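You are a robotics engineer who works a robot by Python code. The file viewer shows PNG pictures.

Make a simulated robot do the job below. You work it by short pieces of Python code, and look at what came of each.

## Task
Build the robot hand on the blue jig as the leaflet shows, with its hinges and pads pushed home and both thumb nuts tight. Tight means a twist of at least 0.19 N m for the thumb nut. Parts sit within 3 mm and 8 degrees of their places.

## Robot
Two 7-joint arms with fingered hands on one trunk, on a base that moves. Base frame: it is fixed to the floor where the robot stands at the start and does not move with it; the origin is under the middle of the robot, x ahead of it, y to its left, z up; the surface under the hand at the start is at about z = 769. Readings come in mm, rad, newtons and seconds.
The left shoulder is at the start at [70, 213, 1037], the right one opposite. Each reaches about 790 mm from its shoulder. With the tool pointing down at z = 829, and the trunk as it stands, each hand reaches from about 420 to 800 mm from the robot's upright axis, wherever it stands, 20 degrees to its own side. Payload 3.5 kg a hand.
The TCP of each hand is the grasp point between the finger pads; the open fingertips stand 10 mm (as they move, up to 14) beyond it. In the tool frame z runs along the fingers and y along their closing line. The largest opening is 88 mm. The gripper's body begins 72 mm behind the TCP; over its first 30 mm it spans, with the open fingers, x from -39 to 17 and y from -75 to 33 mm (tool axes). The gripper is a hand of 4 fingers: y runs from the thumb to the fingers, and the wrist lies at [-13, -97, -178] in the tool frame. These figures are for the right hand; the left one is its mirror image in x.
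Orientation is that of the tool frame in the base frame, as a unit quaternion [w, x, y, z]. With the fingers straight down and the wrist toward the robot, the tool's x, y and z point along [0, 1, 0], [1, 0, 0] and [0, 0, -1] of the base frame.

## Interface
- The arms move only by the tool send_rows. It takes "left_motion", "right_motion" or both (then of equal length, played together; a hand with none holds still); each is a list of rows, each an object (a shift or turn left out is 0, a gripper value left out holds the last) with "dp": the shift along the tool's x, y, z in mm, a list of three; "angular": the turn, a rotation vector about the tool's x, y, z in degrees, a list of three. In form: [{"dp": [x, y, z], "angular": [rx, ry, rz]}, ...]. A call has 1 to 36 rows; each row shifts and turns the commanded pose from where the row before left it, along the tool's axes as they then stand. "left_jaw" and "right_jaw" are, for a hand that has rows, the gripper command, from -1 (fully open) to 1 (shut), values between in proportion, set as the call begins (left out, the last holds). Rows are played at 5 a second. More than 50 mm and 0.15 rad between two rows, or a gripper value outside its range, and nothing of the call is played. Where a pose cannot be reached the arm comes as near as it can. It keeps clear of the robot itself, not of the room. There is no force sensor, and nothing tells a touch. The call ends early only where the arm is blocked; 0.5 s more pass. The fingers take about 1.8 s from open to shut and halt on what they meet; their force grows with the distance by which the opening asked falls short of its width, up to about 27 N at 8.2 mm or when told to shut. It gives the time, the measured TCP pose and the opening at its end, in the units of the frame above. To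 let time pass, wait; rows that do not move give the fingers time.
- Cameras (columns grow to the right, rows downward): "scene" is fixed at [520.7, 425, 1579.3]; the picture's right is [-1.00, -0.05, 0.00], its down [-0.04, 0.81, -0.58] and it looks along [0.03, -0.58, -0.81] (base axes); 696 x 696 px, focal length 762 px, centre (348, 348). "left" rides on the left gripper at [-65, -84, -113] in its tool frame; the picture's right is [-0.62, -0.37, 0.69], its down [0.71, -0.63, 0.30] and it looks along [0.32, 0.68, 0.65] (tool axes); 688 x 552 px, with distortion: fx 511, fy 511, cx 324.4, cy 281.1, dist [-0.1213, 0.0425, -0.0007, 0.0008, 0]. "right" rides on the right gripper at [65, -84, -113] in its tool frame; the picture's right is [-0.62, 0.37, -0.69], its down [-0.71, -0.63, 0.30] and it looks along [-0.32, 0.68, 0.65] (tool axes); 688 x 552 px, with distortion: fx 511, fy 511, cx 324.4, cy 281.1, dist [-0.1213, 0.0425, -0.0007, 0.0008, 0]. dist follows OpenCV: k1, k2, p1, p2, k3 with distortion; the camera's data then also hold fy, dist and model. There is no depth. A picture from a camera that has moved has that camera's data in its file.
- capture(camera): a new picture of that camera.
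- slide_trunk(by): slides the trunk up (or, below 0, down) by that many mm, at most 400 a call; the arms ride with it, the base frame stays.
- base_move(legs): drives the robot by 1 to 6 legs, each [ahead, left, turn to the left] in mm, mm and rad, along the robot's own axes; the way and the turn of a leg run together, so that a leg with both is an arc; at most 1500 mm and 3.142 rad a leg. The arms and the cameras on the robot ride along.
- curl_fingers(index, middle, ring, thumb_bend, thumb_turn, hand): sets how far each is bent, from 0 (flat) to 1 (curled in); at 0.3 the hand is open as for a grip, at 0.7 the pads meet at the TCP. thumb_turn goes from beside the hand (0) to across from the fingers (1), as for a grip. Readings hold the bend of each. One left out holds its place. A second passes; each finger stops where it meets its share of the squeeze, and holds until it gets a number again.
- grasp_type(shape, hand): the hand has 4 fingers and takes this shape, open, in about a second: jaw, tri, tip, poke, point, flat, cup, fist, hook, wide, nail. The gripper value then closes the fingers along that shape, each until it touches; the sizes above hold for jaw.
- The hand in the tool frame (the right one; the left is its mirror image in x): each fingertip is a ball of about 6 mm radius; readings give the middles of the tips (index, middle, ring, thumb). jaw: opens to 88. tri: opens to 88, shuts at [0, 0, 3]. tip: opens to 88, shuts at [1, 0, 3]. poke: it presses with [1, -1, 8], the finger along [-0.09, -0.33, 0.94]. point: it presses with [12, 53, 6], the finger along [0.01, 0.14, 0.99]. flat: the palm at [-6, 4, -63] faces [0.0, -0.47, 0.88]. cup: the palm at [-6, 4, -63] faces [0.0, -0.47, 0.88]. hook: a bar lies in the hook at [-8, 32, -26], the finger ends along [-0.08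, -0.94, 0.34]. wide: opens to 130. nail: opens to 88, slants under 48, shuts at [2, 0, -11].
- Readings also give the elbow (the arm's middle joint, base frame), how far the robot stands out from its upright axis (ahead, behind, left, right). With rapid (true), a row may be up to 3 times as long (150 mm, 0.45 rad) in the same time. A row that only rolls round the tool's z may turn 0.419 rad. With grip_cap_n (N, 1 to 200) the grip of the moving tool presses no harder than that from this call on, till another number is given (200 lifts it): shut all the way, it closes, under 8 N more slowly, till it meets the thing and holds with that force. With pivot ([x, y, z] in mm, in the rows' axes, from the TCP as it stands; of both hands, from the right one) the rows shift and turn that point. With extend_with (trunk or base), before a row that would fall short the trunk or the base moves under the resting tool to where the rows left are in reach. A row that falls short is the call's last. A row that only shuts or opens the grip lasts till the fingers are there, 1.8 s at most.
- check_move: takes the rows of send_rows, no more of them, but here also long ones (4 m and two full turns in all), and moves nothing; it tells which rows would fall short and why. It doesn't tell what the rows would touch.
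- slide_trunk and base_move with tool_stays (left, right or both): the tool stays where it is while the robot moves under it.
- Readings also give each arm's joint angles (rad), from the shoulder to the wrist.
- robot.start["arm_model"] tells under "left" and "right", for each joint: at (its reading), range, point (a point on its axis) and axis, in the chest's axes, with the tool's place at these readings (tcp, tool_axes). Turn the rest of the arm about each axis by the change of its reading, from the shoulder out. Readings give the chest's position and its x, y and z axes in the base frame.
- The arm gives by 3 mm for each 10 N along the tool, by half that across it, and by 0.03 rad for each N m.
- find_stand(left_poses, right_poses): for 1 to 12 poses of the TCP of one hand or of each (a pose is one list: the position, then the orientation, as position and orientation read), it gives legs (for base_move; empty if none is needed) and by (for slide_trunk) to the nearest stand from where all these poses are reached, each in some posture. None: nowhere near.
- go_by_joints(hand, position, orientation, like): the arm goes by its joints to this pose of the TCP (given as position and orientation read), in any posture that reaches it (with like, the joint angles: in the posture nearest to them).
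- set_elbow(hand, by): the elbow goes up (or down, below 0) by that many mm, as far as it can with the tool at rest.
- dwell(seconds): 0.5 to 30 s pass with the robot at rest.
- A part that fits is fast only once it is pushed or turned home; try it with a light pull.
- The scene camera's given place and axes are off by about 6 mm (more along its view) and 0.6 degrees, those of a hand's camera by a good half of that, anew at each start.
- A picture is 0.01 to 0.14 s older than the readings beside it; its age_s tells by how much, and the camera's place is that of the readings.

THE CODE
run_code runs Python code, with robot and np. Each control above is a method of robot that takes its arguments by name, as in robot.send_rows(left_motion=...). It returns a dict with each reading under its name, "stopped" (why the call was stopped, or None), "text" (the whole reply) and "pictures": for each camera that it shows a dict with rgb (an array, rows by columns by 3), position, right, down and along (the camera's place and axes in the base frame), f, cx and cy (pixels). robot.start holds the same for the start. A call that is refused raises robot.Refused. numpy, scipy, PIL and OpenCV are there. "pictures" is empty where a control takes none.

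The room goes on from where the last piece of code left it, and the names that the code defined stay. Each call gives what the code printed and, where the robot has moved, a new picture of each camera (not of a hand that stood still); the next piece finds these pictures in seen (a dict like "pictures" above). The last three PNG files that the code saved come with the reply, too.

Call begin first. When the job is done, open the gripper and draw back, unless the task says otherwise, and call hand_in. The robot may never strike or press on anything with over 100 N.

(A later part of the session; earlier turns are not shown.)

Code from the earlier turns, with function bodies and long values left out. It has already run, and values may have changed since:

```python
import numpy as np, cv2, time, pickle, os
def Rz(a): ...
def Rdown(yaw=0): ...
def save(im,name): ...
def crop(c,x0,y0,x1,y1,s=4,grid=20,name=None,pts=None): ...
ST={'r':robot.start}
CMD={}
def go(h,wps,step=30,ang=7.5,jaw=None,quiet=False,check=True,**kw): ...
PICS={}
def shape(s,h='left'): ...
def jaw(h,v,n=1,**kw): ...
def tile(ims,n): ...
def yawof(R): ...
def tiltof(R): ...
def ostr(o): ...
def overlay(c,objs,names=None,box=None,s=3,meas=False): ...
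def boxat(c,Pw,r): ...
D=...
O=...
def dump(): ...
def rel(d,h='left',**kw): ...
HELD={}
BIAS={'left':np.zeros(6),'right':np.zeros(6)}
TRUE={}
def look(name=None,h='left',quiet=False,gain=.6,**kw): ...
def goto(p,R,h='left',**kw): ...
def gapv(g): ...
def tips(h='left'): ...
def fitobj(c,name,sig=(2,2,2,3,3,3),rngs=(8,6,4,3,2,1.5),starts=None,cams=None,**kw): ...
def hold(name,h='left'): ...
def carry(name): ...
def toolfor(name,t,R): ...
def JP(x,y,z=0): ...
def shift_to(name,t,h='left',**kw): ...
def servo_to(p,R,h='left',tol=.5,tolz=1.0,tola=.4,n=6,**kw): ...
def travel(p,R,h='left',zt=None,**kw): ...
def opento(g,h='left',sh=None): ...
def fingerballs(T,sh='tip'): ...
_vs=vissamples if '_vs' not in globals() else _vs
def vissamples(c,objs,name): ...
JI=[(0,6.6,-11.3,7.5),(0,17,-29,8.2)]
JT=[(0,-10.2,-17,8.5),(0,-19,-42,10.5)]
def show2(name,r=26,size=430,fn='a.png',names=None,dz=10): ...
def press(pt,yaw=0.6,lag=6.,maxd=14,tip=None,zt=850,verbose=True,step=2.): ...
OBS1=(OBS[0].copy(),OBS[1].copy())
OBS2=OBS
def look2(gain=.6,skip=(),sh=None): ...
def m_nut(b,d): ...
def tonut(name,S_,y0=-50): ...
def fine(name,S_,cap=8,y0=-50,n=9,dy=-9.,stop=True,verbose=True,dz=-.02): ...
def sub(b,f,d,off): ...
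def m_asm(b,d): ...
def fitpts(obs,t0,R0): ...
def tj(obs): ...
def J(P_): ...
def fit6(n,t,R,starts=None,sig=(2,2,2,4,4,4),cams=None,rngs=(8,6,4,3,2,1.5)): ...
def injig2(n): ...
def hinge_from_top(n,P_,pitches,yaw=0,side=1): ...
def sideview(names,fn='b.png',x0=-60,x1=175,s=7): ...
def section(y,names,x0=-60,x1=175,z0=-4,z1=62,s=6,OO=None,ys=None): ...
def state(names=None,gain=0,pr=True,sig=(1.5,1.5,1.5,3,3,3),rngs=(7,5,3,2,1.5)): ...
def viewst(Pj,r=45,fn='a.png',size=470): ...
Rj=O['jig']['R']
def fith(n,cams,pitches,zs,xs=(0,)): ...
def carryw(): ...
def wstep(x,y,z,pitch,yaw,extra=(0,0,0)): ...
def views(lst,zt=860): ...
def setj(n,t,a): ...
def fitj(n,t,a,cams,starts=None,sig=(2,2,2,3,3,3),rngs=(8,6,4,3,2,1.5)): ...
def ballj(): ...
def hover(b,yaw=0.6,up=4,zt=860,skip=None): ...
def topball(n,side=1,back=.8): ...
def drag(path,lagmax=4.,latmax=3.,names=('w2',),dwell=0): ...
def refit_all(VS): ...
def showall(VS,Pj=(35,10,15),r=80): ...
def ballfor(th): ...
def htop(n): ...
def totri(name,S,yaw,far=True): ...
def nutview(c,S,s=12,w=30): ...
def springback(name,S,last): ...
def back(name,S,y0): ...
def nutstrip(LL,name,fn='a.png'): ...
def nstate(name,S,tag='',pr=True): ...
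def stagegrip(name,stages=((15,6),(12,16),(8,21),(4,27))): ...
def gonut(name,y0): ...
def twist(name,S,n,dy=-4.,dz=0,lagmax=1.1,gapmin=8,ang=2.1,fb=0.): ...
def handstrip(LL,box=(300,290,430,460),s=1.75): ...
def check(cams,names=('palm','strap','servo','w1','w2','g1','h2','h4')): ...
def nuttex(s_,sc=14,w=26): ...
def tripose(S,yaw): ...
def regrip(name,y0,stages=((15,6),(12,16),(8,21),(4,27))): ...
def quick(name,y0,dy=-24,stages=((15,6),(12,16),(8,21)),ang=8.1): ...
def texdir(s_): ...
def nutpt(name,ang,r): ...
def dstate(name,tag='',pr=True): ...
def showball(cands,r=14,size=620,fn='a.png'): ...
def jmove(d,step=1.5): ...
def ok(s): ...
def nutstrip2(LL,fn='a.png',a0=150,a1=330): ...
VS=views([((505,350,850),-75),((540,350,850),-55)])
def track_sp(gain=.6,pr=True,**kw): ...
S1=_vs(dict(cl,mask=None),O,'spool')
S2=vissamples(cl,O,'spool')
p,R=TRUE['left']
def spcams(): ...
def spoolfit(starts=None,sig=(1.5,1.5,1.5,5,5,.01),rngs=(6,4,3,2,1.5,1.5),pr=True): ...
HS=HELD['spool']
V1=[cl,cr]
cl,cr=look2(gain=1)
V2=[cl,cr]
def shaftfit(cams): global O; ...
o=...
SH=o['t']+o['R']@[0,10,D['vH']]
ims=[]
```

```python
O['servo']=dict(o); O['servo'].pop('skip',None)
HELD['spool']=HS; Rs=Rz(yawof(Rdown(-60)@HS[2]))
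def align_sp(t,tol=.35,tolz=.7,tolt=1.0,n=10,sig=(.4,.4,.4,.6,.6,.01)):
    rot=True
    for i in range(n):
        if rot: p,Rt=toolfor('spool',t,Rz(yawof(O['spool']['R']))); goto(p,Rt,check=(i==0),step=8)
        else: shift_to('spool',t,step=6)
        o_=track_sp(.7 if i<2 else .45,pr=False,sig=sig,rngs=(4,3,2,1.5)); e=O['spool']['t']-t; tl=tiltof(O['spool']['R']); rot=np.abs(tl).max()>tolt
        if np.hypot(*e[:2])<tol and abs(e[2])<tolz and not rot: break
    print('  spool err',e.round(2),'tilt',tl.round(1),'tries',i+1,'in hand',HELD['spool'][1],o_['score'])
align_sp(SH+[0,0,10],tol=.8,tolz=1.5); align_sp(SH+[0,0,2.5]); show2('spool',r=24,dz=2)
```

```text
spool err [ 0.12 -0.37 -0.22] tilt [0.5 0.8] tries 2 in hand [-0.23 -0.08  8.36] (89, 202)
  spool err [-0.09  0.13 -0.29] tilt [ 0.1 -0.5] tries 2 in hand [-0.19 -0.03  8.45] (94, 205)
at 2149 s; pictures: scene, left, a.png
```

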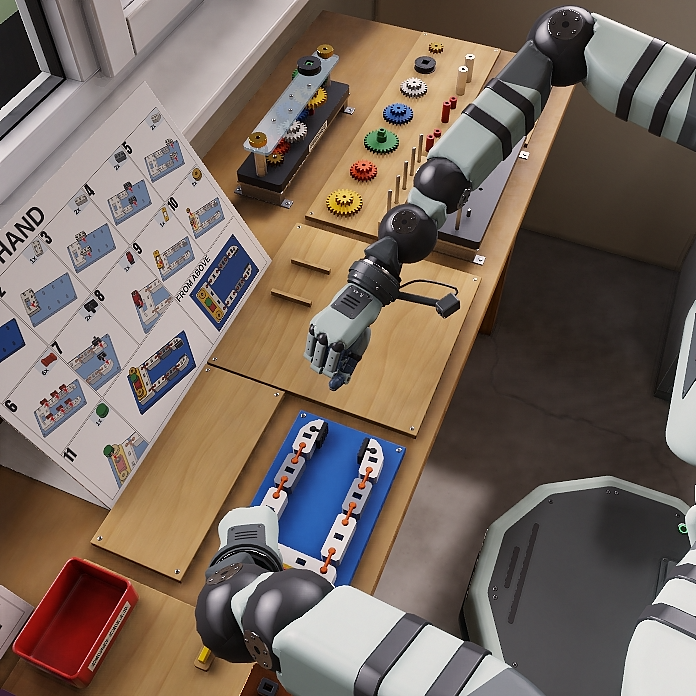

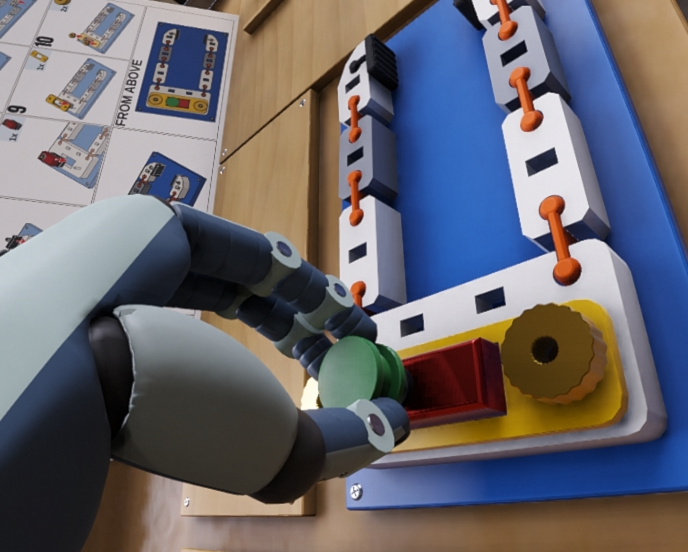

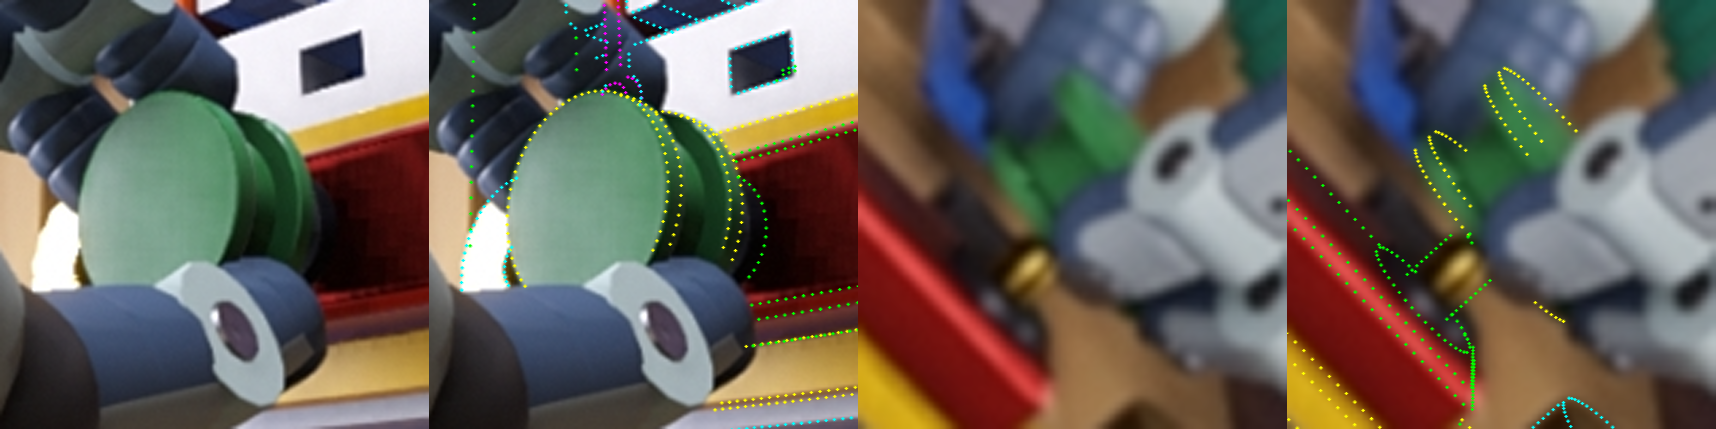

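```python
def lower_sp(zs,maxlag=1.5,corr=.5):
    b=BIAS['left'][:3].copy(); off=TRUE['left'][1]@HELD['spool'][1]; dxy=np.zeros(3)
    for z in zs:
        go('left',(SH+[0,0,z]-off-b+dxy,CMD['left'][1]),quiet=True,check=False,step=1.5)
        o_=track_sp(0,pr=False,sig=(.5,.5,.6,1,1,.01),rngs=(4,3,2,1.5)); e=O['spool']['t']-SH; arm=TRUE['left'][0]-CMD['left'][0]-b
        print('   z',z,'spool-shaft',e.round(2),'tilt',tiltof(O['spool']['R']).round(1),'in hand',HELD['spool'][1].round(1),'arm',arm.round(1),o_['score'])
        if e[2]>-1.0: dxy[:2]-=corr*e[:2]
        if e[2]-z>maxlag or np.abs(tiltof(O['spool']['R'])).max()>4: print('   LAGS'); return False
    return True
lower_sp([1.2,0,-1.3,-2.6,-3.9,-5.2]); show2('spool',r=24,dz=2)
```

```text
z 1.2 spool-shaft [-0.02  0.59  1.4 ] tilt [ 0.3 -0.5] in hand [-0.3 -0.2  8.2] arm [0.2 0.5 0. ] (90, 206)
   z 0 spool-shaft [-0.42 -0.12  1.35] tilt [ 0.4 -0.5] in hand [-0.3 -0.3  8.1] arm [-0.1 -0.   1. ] (91, 205)
   z -1.3 spool-shaft [-0.43  0.27 -0.52] tilt [ 0.5 -0.6] in hand [-0.3 -0.2  8.3] arm [-0.5  0.4  0.7] (102, 206)
   z -2.6 spool-shaft [-0.26  0.37 -2.2 ] tilt [ 0.5 -0.7] in hand [-0.2  0.1  8.5] arm [-0.8  0.8  0.4] (103, 206)
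   z -3.9 spool-shaft [-0.16  0.47 -3.15] tilt [ 0.4 -0.6] in hand [-0.3  0.2  8.5] arm [-0.6  1.1  0.8] (94, 200)
   z -5.2 spool-shaft [-0.1  -0.29 -5.13] tilt [ 0.6 -0.9] in hand [-0.1  0.2  8.6] arm [-0.7  0.3  0.3] (97, 200)
at 2152 s; pictures: scene, left, a.png
```

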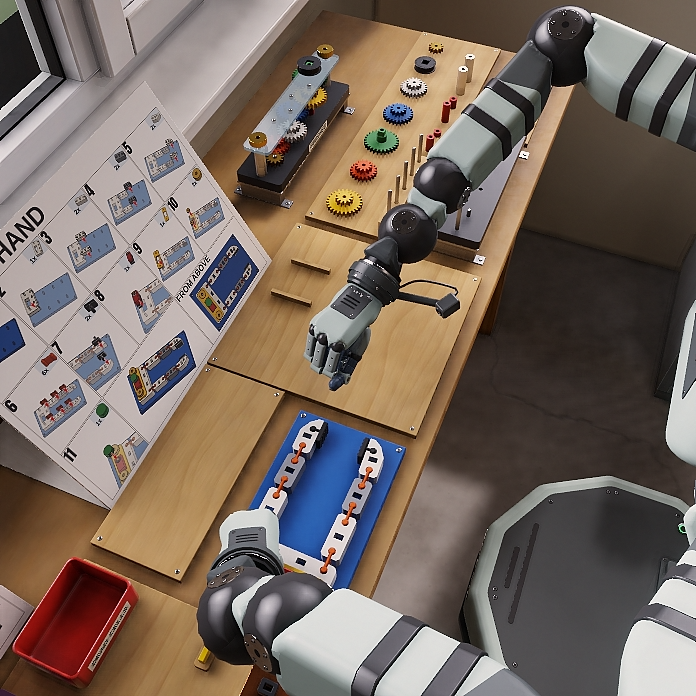

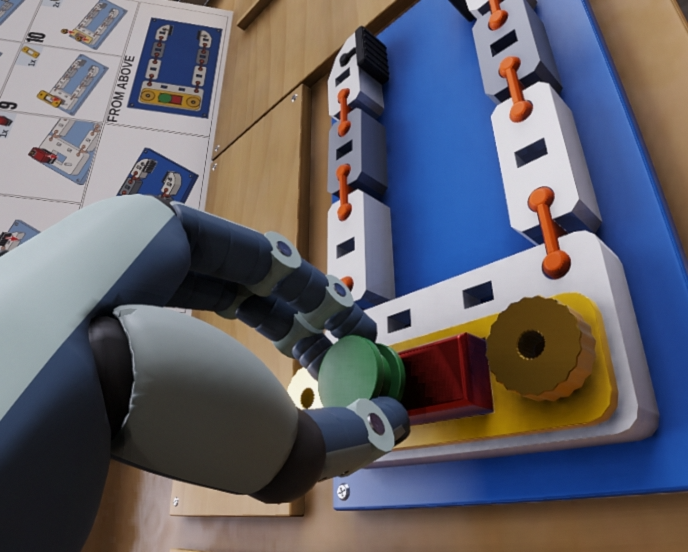

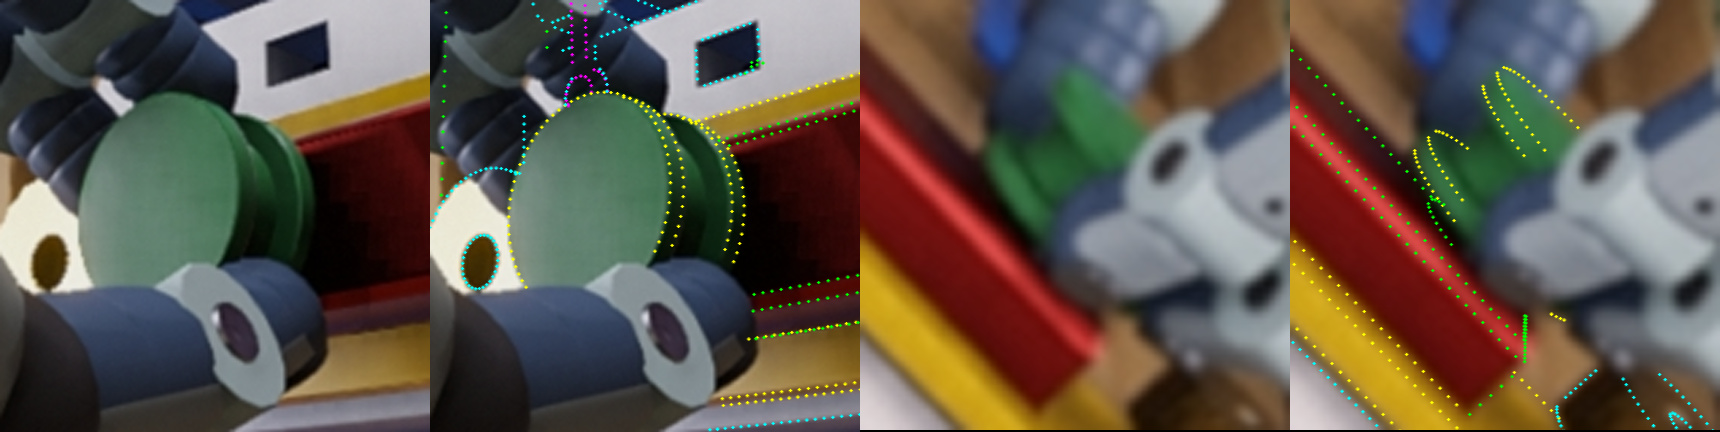

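```python
BIAS['left'][:2]=(TRUE['left'][0]-CMD['left'][0])[:2]
for k in range(2):
    rel((0,0,-1.1),step=1.5,check=False); b=BIAS['left'][:3].copy(); track_sp(0,pr=False,sig=(.5,.5,.6,1,1,.01),rngs=(4,3,2,1.5)); print((O['spool']['t']-SH).round(2),tiltof(O['spool']['R']).round(1),(TRUE['left'][0]-CMD['left'][0]-b).round(1))
opento(31); del HELD['spool']
def spfree(sig=(1,1,1.5,2,2,.01)):
    look2(gain=.3,skip=['spool']); cams=spcams(); PICS['l2']=tuple(cams); o_=fitobj(None,'spool',sig,rngs=(5,3,2,1.5),cams=cams,starts=[np.r_[0,0,z,0,0,0] for z in (0,-1.5)]); print('  spool',J(O['spool']['t']).round(2),tiltof(O['spool']['R']).round(1),o_['score'])
spfree(); z0=O['spool']['t'][2]; rel((0,0,6),step=3); spfree()
if O['spool']['t'][2]-z0<1: rel((0,0,24),step=8); spfree()
show2('spool',r=28,dz=2)
```

```text
[-0.1   0.05 -5.81] [ 0.8 -1.1] [0.1 0.3 0.5]
[-0.1  -0.05 -5.76] [ 1.2 -1. ] [ 0.2 -0.   1.4]
  spool [-26.95  10.78  38.42] [ 0.2 -1. ] (136, 292)
  spool [-27.09  10.68  38.45] [ 0.4 -0.8] (136, 292)
  spool [-27.06  10.66  38.4 ] [ 0.3 -0.4] (170, 361)
at 2156 s; pictures: scene, left, a.png
```

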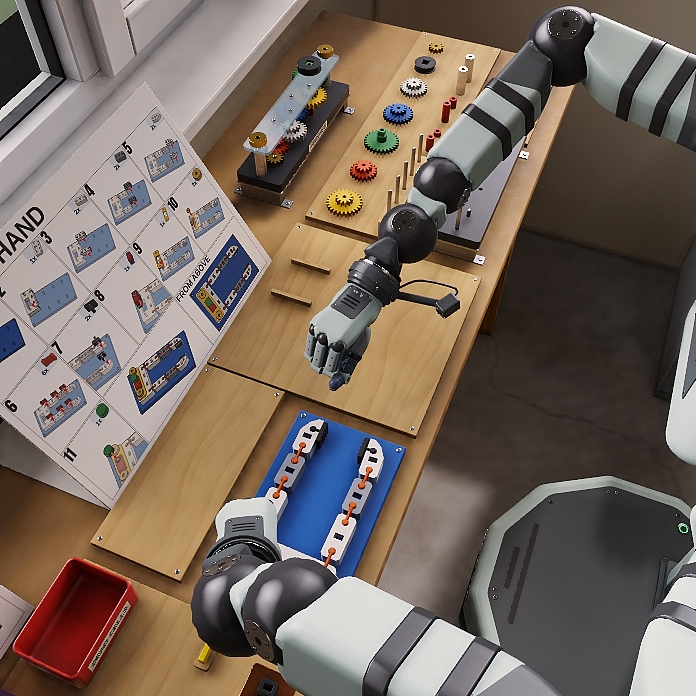

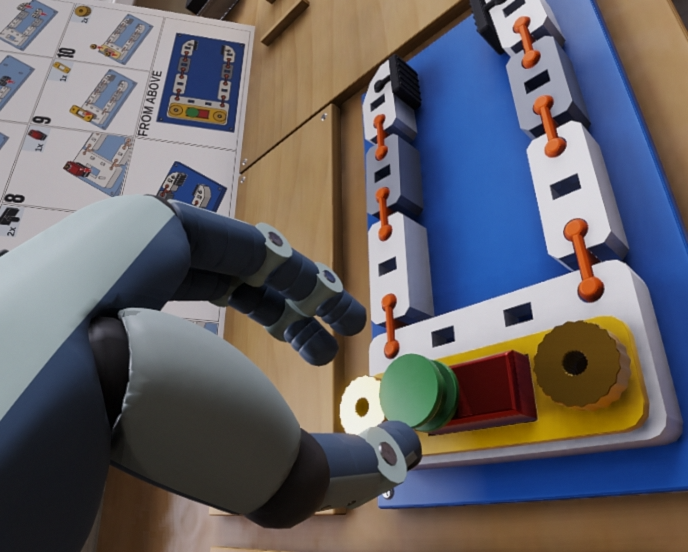

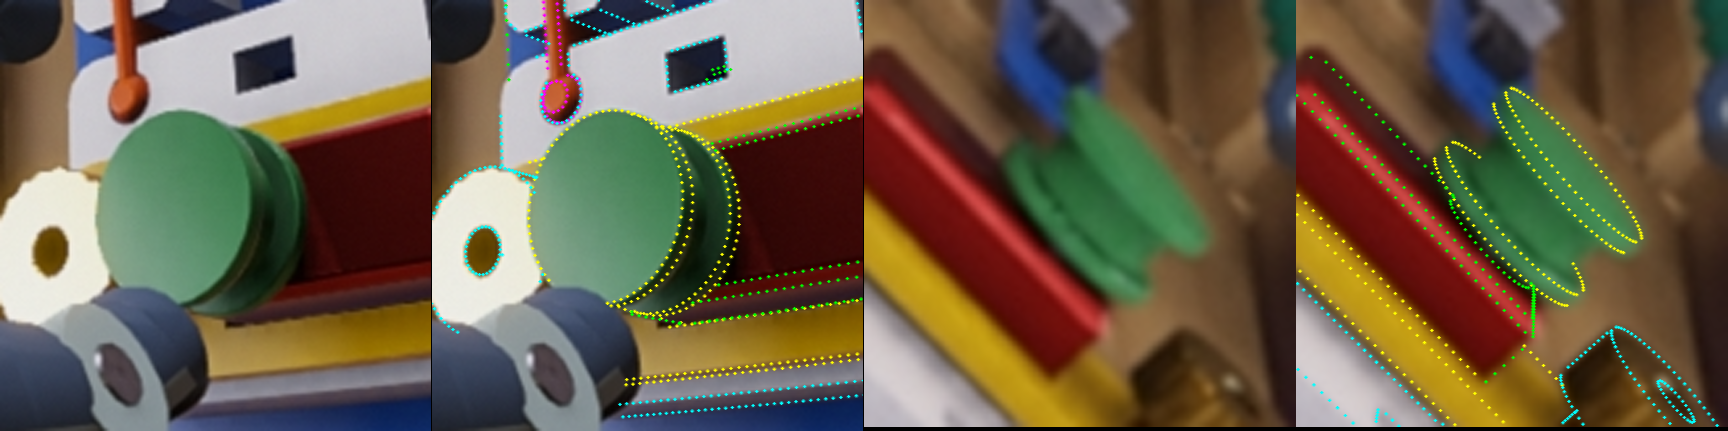

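```python
top=O['spool']['t']+[0,0,D['oH']]
shape('poke'); jaw('left',-1,grip_cap_n=200)
press(top,yaw=-60,lag=7.5,tip=(-2,-1.8,1.8),zt=850)
look2(gain=.5,skip=['spool']); cams=list(PICS['l2']); o_=fitobj(None,'spool',(1,1,1.5,2,2,.01),rngs=(5,3,2,1.5),cams=cams,starts=[np.r_[0,0,z,0,0,0] for z in (0,-1.5,-3)]); print('  spool',J(O['spool']['t']).round(2),tiltof(O['spool']['R']).round(1),o_['score']); show2('spool',r=28,dz=2)
```

```text
at [536.23 350.55 835.05] err [-0.08  0.27  1.04] [-0.14  0.29  0.15] tries 6 n (3234, 0.19)
   depth 0 arm gives [ 0.17 -0.26  1.31] tip-pt [ 0.86 -1.49  7.32]
   depth 2.0 arm gives [ 0.32 -0.32  3.2 ] tip-pt [ 1.01 -1.54  7.21]
   depth 4.0 arm gives [ 1.06 -0.53  4.79] tip-pt [ 1.34 -1.42  6.69]
   depth 6.0 arm gives [ 1.44 -1.48  6.04] tip-pt [ 0.96 -1.66  5.64]
   depth 8.0 arm gives [ 1.89 -2.1   8.04] tip-pt [ 0.9  -1.18  6.32]
  spool [-27.21  10.69  38.41] [ 0.8 -0.5] (182, 375)
at 2168 s; pictures: scene, left, a.png
```

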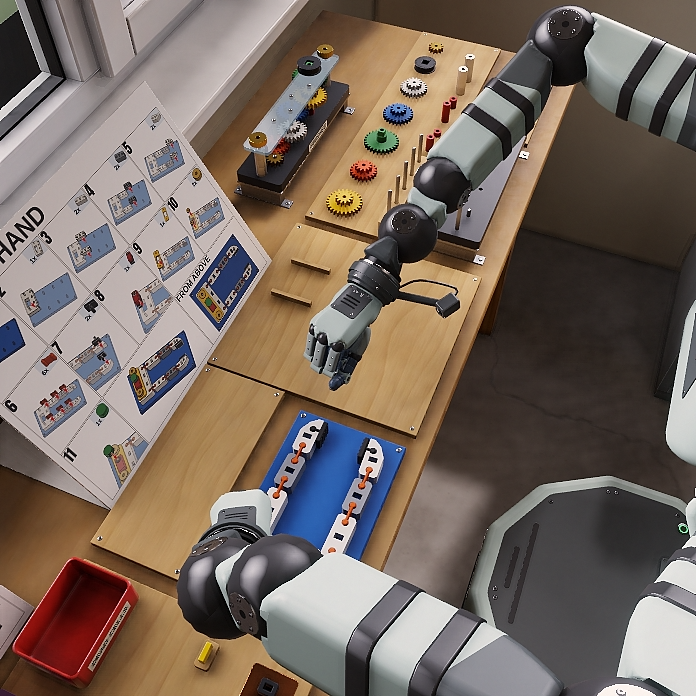

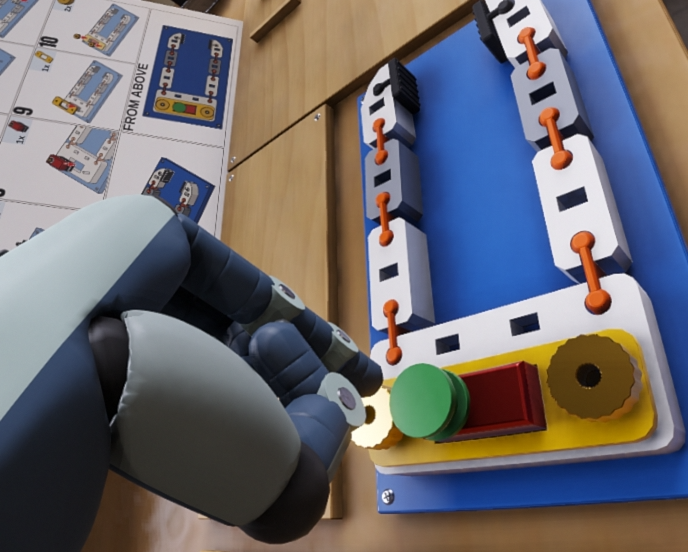

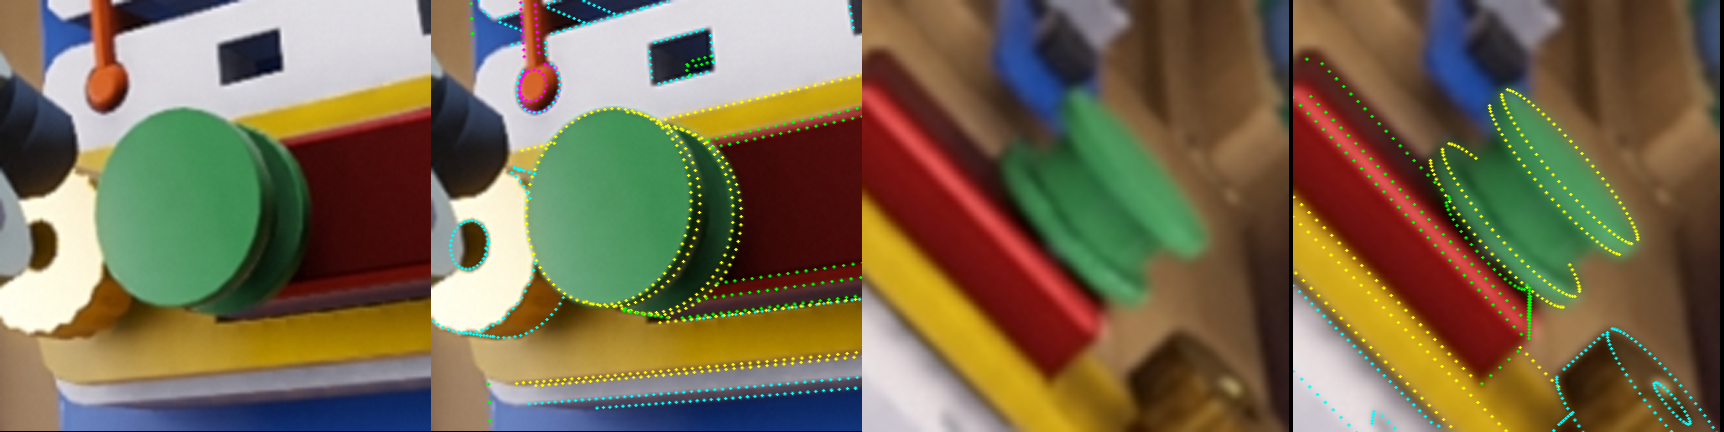

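```python
dump(); rel((0,0,12),step=6); shape('tip'); jaw('left',gapv(60),grip_cap_n=8)
MOV=['p1','p2']
VS=views([((505,225,838),-60),((520,215,838),-15)],zt=860)
for n in ['tipN','tipF','g2','g1']:
    t,a=injig2(n); fitj(n,t,a,VS,sig=(1,1,1,2,2,2),rngs=(4,3,2,1.5))
fitj('p1',(154,-38.2,-.1),(0,0,92),VS,[(0,y,0,0,0,a) for y in (-.7,0,.7,1.4) for a in (-3,0,3)],sig=(1,1,.3,1.5,1.5,3),rngs=(3,2,1.5))
t,a=injig2('p2'); fitj('p2',t,a,VS,sig=(1,1,.3,1.5,1.5,3),rngs=(3,2,1.5))
ims=[]
for c in VS:
    b=boxat(c,JP(152,-36,14),26); sc=620/(b[2]-b[0]); c2=dict(c,rgb=np.clip((c['rgb']/255.)**.6*255,0,255).astype(np.uint8)); ims+=[crop(c2,*b,sc,grid=0),overlay(c2,O,['p1','tipN'],b,sc)]
save(tile(ims[0::2]+ims[1::2],3),'a.png')
```

```text
[504.66 224.67 836.42] (1202, 0.18) [0.09 0.12 0.13]
[522.27 216.25 837.87] (1523, 0.19) [0.07 0.09 0.1 ]
  tipN [[143.17, -41.87, 0.19], [-0.27, 0.03, 3.53]] (554, 709)
  tipF [[142.98, 41.85, 0.24], [-0.06, 0.13, 1.99]] (468, 560)
  g2   [[93.95, -42.23, 0.18], [-0.23, 0.04, -0.83]] (469, 654)
  g1   [[93.99, 41.82, 0.28], [-0.02, 0.18, -1.85]] (438, 571)
  p1   [[153.8, -37.08, -0.1], [0.5, 0.47, 92.61]] (136, 351)
  p2   [[153.83, 39.49, -0.29], [-0.52, 0.26, -88.45]] (186, 387)
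at 2178 s; pictures: scene, left, a.png
```

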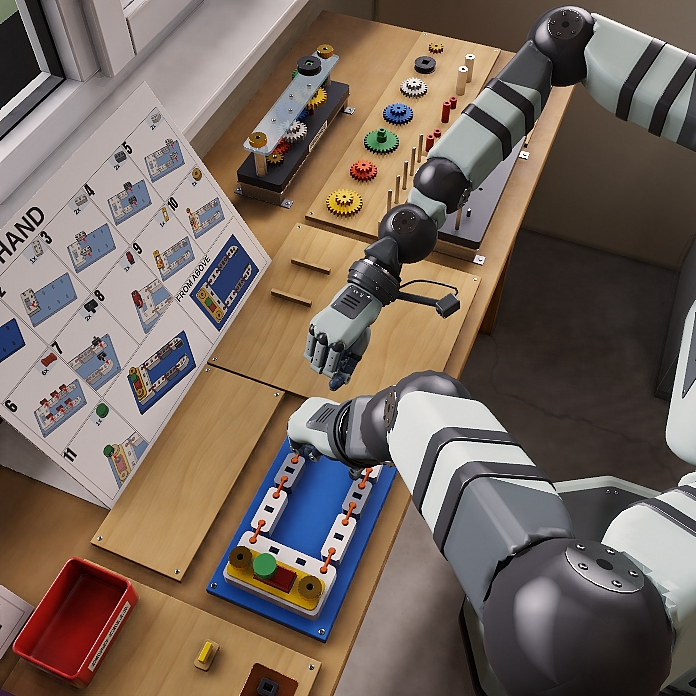

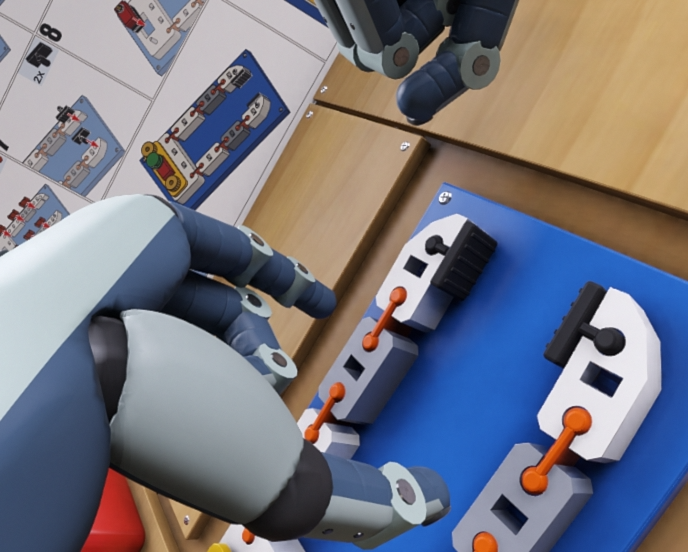

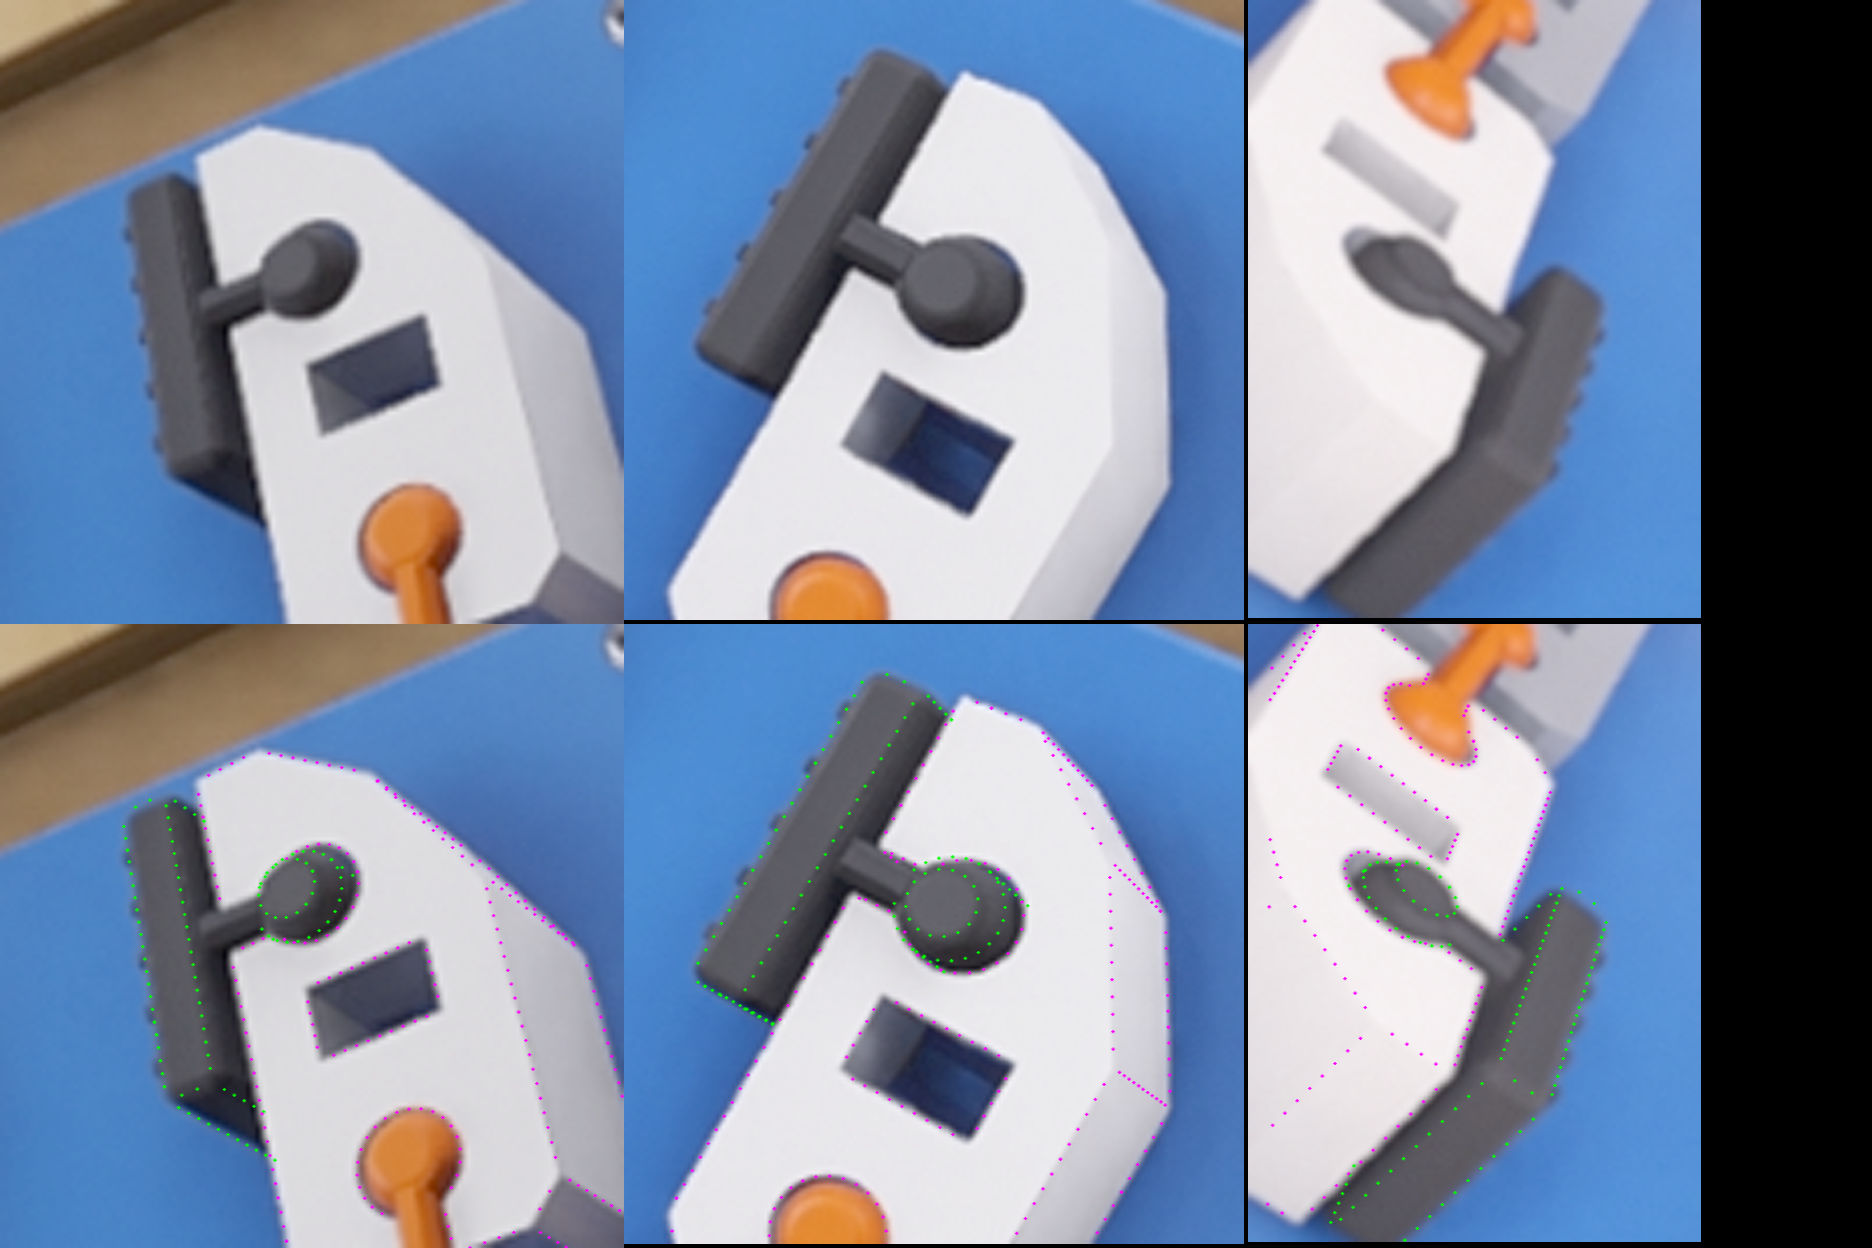

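```python
print(OBS1[0],OBS2[0],CMD['right'][0])
go('right',OBS2,step=12); OBS=OBS2; TRUE.pop('right',None)
rel((0,0,10),step=10); shape('poke'); jaw('left',-1,grip_cap_n=200)
b=np.array([153.4,-37.08+9.37+4.32+.8+6+4.5,12.]); print(b)
R=Rdown(0.6); p=JP(*b)-R@np.array([-2,-1.8,1.8]); travel(p+[0,0,30],R,zt=848,yaw=0.6); look(quiet=True,gain=1)
servo_to(p+[0,0,14],R,tol=.8,step=8); servo_to(p,R,tol=.6,step=5); cl,cr=look2(gain=1); print(ballj().round(1),cl['out']['sd']['c',0][:3],cr['out']['st'].get(0)); viewst((152,-25,14),r=35)
```

```text
[565.57 118.63 824.44] [560.57  63.63 829.44] [565.57 118.63 824.44]
right t 2179.1 p [558.69  71.07 831.3 ] err [-1.88  7.44  1.86] aerr [ 0.16  0.14 -0.17] gap 80.3 stop None
[153.4  -12.09  12.  ]
  at [515.09 172.6  800.22] err [0.5  0.43 0.44] [ 0.19 -0.07  0.18] tries 3 n (897, 0.25)
  at [514.01 172.22 784.88] err [-0.58  0.05 -0.9 ] [ 0.19 -0.03  0.18] tries 2 n (708, 0.25)
[153.6  -9.7   9.8] [0.06 0.07 0.12] (1679, 0.28)
at 2187 s; pictures: scene, right, left, a.png
```

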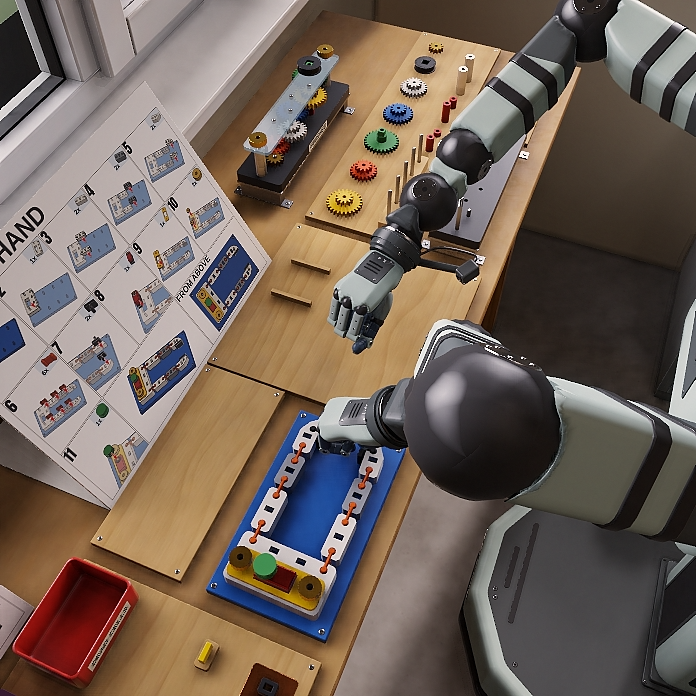

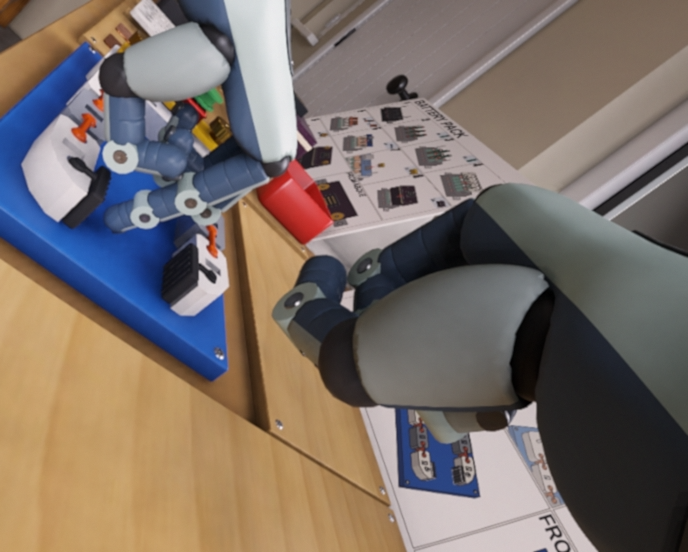

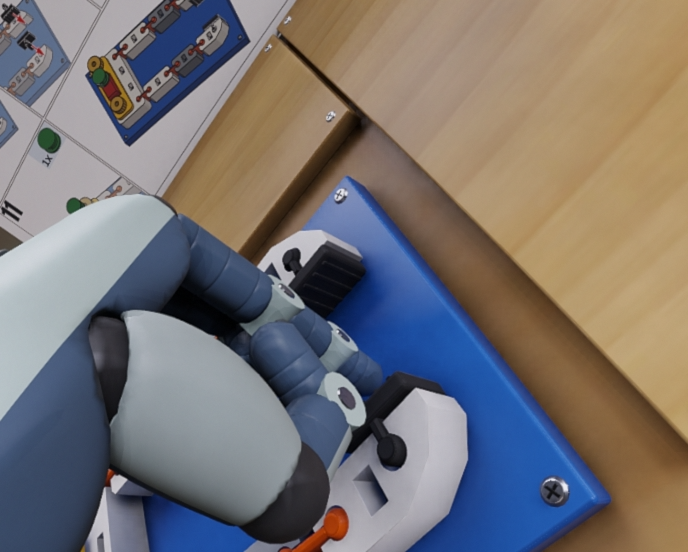

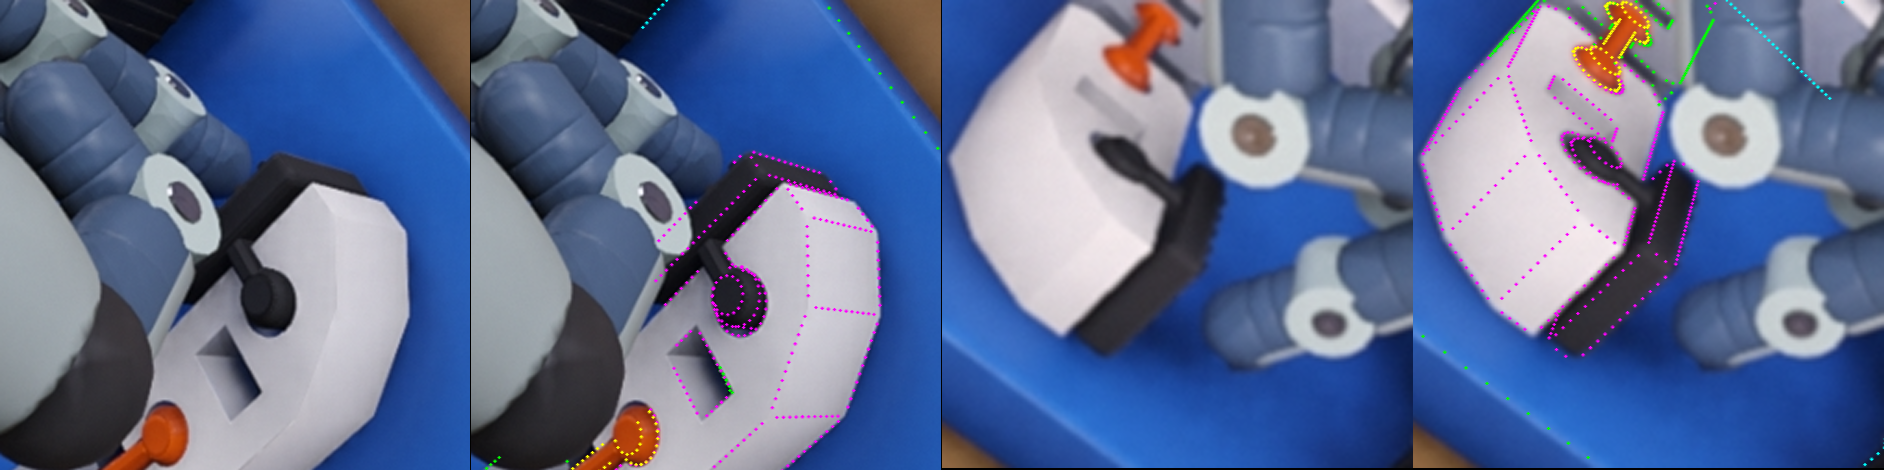

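```python
import inspect
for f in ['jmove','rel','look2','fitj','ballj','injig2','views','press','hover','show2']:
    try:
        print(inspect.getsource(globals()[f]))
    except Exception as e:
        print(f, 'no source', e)
print(ballj())
```

```text
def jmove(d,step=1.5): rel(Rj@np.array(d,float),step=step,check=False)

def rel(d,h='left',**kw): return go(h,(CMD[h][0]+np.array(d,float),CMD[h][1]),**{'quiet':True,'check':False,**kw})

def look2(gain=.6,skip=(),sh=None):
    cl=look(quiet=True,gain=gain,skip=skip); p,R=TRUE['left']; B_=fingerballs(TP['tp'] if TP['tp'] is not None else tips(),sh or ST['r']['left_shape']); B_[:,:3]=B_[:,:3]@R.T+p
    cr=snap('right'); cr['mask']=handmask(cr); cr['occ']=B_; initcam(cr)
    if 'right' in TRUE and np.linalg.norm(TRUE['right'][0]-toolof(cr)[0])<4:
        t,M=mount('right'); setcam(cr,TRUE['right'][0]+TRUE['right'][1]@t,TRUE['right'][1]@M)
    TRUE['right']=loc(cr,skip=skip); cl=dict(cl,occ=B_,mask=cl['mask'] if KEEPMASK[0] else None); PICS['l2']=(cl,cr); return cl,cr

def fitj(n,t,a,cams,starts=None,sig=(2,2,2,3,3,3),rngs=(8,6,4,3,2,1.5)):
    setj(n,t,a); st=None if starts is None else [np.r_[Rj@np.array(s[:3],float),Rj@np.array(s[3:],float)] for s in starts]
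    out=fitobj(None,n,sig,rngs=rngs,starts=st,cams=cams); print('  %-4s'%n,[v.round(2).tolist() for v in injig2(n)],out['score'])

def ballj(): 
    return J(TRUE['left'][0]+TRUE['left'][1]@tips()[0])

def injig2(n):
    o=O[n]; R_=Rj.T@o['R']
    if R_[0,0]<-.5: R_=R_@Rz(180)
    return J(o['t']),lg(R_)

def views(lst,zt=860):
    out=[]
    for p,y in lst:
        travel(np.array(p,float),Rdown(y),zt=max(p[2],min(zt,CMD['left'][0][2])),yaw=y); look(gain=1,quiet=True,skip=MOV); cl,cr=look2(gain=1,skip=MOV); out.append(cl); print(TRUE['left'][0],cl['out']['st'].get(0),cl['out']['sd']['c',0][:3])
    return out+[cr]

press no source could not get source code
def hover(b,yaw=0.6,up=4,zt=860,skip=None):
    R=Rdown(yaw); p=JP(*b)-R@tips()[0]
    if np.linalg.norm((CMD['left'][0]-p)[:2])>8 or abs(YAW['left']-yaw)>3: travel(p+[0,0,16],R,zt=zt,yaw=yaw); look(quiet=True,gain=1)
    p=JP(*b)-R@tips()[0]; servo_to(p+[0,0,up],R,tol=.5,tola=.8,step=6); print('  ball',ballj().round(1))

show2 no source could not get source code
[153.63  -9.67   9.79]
at 2187 s; pictures: none, as the robot has not moved
```

```python
cl,cr=look2(gain=0,skip=['p1','tipN','h5'])
print(ballj())
print([v.round(2) for v in injig2('p1')],[v.round(2) for v in injig2('tipN')])
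import PIL.Image as I
I.fromarray(cl['rgb']).save('a_l.png'); I.fromarray(cr['rgb']).save('a_r.png')
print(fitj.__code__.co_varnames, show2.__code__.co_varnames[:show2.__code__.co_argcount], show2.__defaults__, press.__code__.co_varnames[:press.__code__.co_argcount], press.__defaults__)
```

```text
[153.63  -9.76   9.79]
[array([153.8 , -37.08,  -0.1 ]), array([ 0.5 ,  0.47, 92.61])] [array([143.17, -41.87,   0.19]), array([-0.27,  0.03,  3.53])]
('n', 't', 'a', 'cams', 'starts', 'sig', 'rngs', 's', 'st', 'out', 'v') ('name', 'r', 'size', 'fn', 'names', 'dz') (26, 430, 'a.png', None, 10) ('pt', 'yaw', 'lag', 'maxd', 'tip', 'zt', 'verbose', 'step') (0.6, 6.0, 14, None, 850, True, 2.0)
at 2187 s; pictures: a_l.png, a_r.png
```

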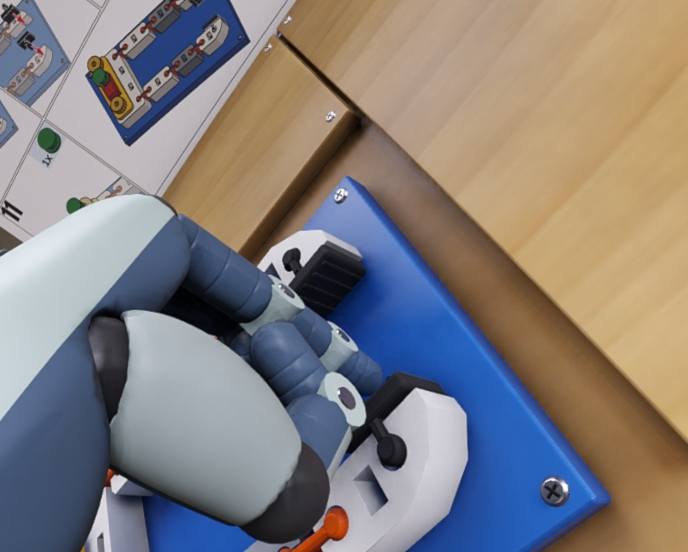

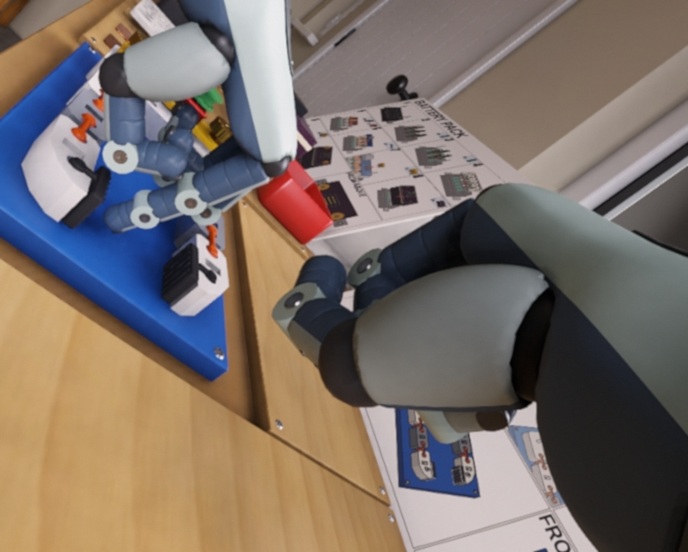

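```python
jmove((0,0,2))
p,R=TRUE['left']
cl,cr=look2(gain=0,skip=['p1','tipN','h5'])
p,R=TRUE['left']
B_=fingerballs(tips(),ST['r']['left_shape']); Bj=np.array([np.r_[J(p+R@b[:3]),b[3]] for b in B_])
idx=np.argsort(Bj[:,2]-Bj[:,3])[:14]
print(Bj[idx].round(1))
print([J(p+R@t).round(1) for t in tips()])
jmove((0,-4,0))
cl,cr=look2(gain=0,skip=['p1','tipN','h5']); print(ballj())
def trk():
    cl,cr=look2(gain=0,skip=['p1','tipN','h5']); print('ball',ballj().round(2))
    for n in ['p1','tipN']:
        t,a=injig2(n)
        o=O[n]; t0=o['t'].copy(); R0=o['R'].copy()
        out=fitobj(None,n,(1.5,1.5,.5,1,1,3),rngs=(6,4,3,2,1.5),cams=[cl,cr]); print('  ',n,[v.round(2).tolist() for v in injig2(n)],out['score'])
    return cl,cr
cl,cr=trk()
I.fromarray(cl['rgb']).save('a_l.png'); I.fromarray(cr['rgb']).save('a_r.png')
```

```text
[[154.   -9.5  11.9   6.6]
 [154.   -8.5  13.5   6.7]
 [154.   -7.6  15.1   6.9]
 [154.   -6.7  16.7   7. ]
 [154.   -5.7  18.3   7.1]
 [154.   -4.8  19.9   7.2]
 [154.   -3.8  21.6   7.4]
 [154.   -2.9  23.2   7.5]
 [154.   -2.9  23.2   7.5]
 [154.   -1.4  25.7   7.6]
 [154.    0.1  28.2   7.7]
 [154.    1.5  30.8   7.8]
 [154.    3.   33.3   7.9]
 [154.    4.5  35.8   8. ]]
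[array([154. ,  -9.5,  11.9]), array([143.6, -13.9,  54.9]), array([131.5, -17. ,  60.7]), array([156.7, -14.2,  49.1])]
[153.45 -12.55  11.45]
ball [153.45 -12.55  11.44]
   p1 [[153.58, -36.97, -0.35], [0.33, 0.04, 92.42]] (68, 216)
   tipN [[143.13, -41.95, 0.13], [-0.17, 0.25, 3.81]] (277, 457)
at 2189 s; pictures: scene, a_l.png, a_r.png
```

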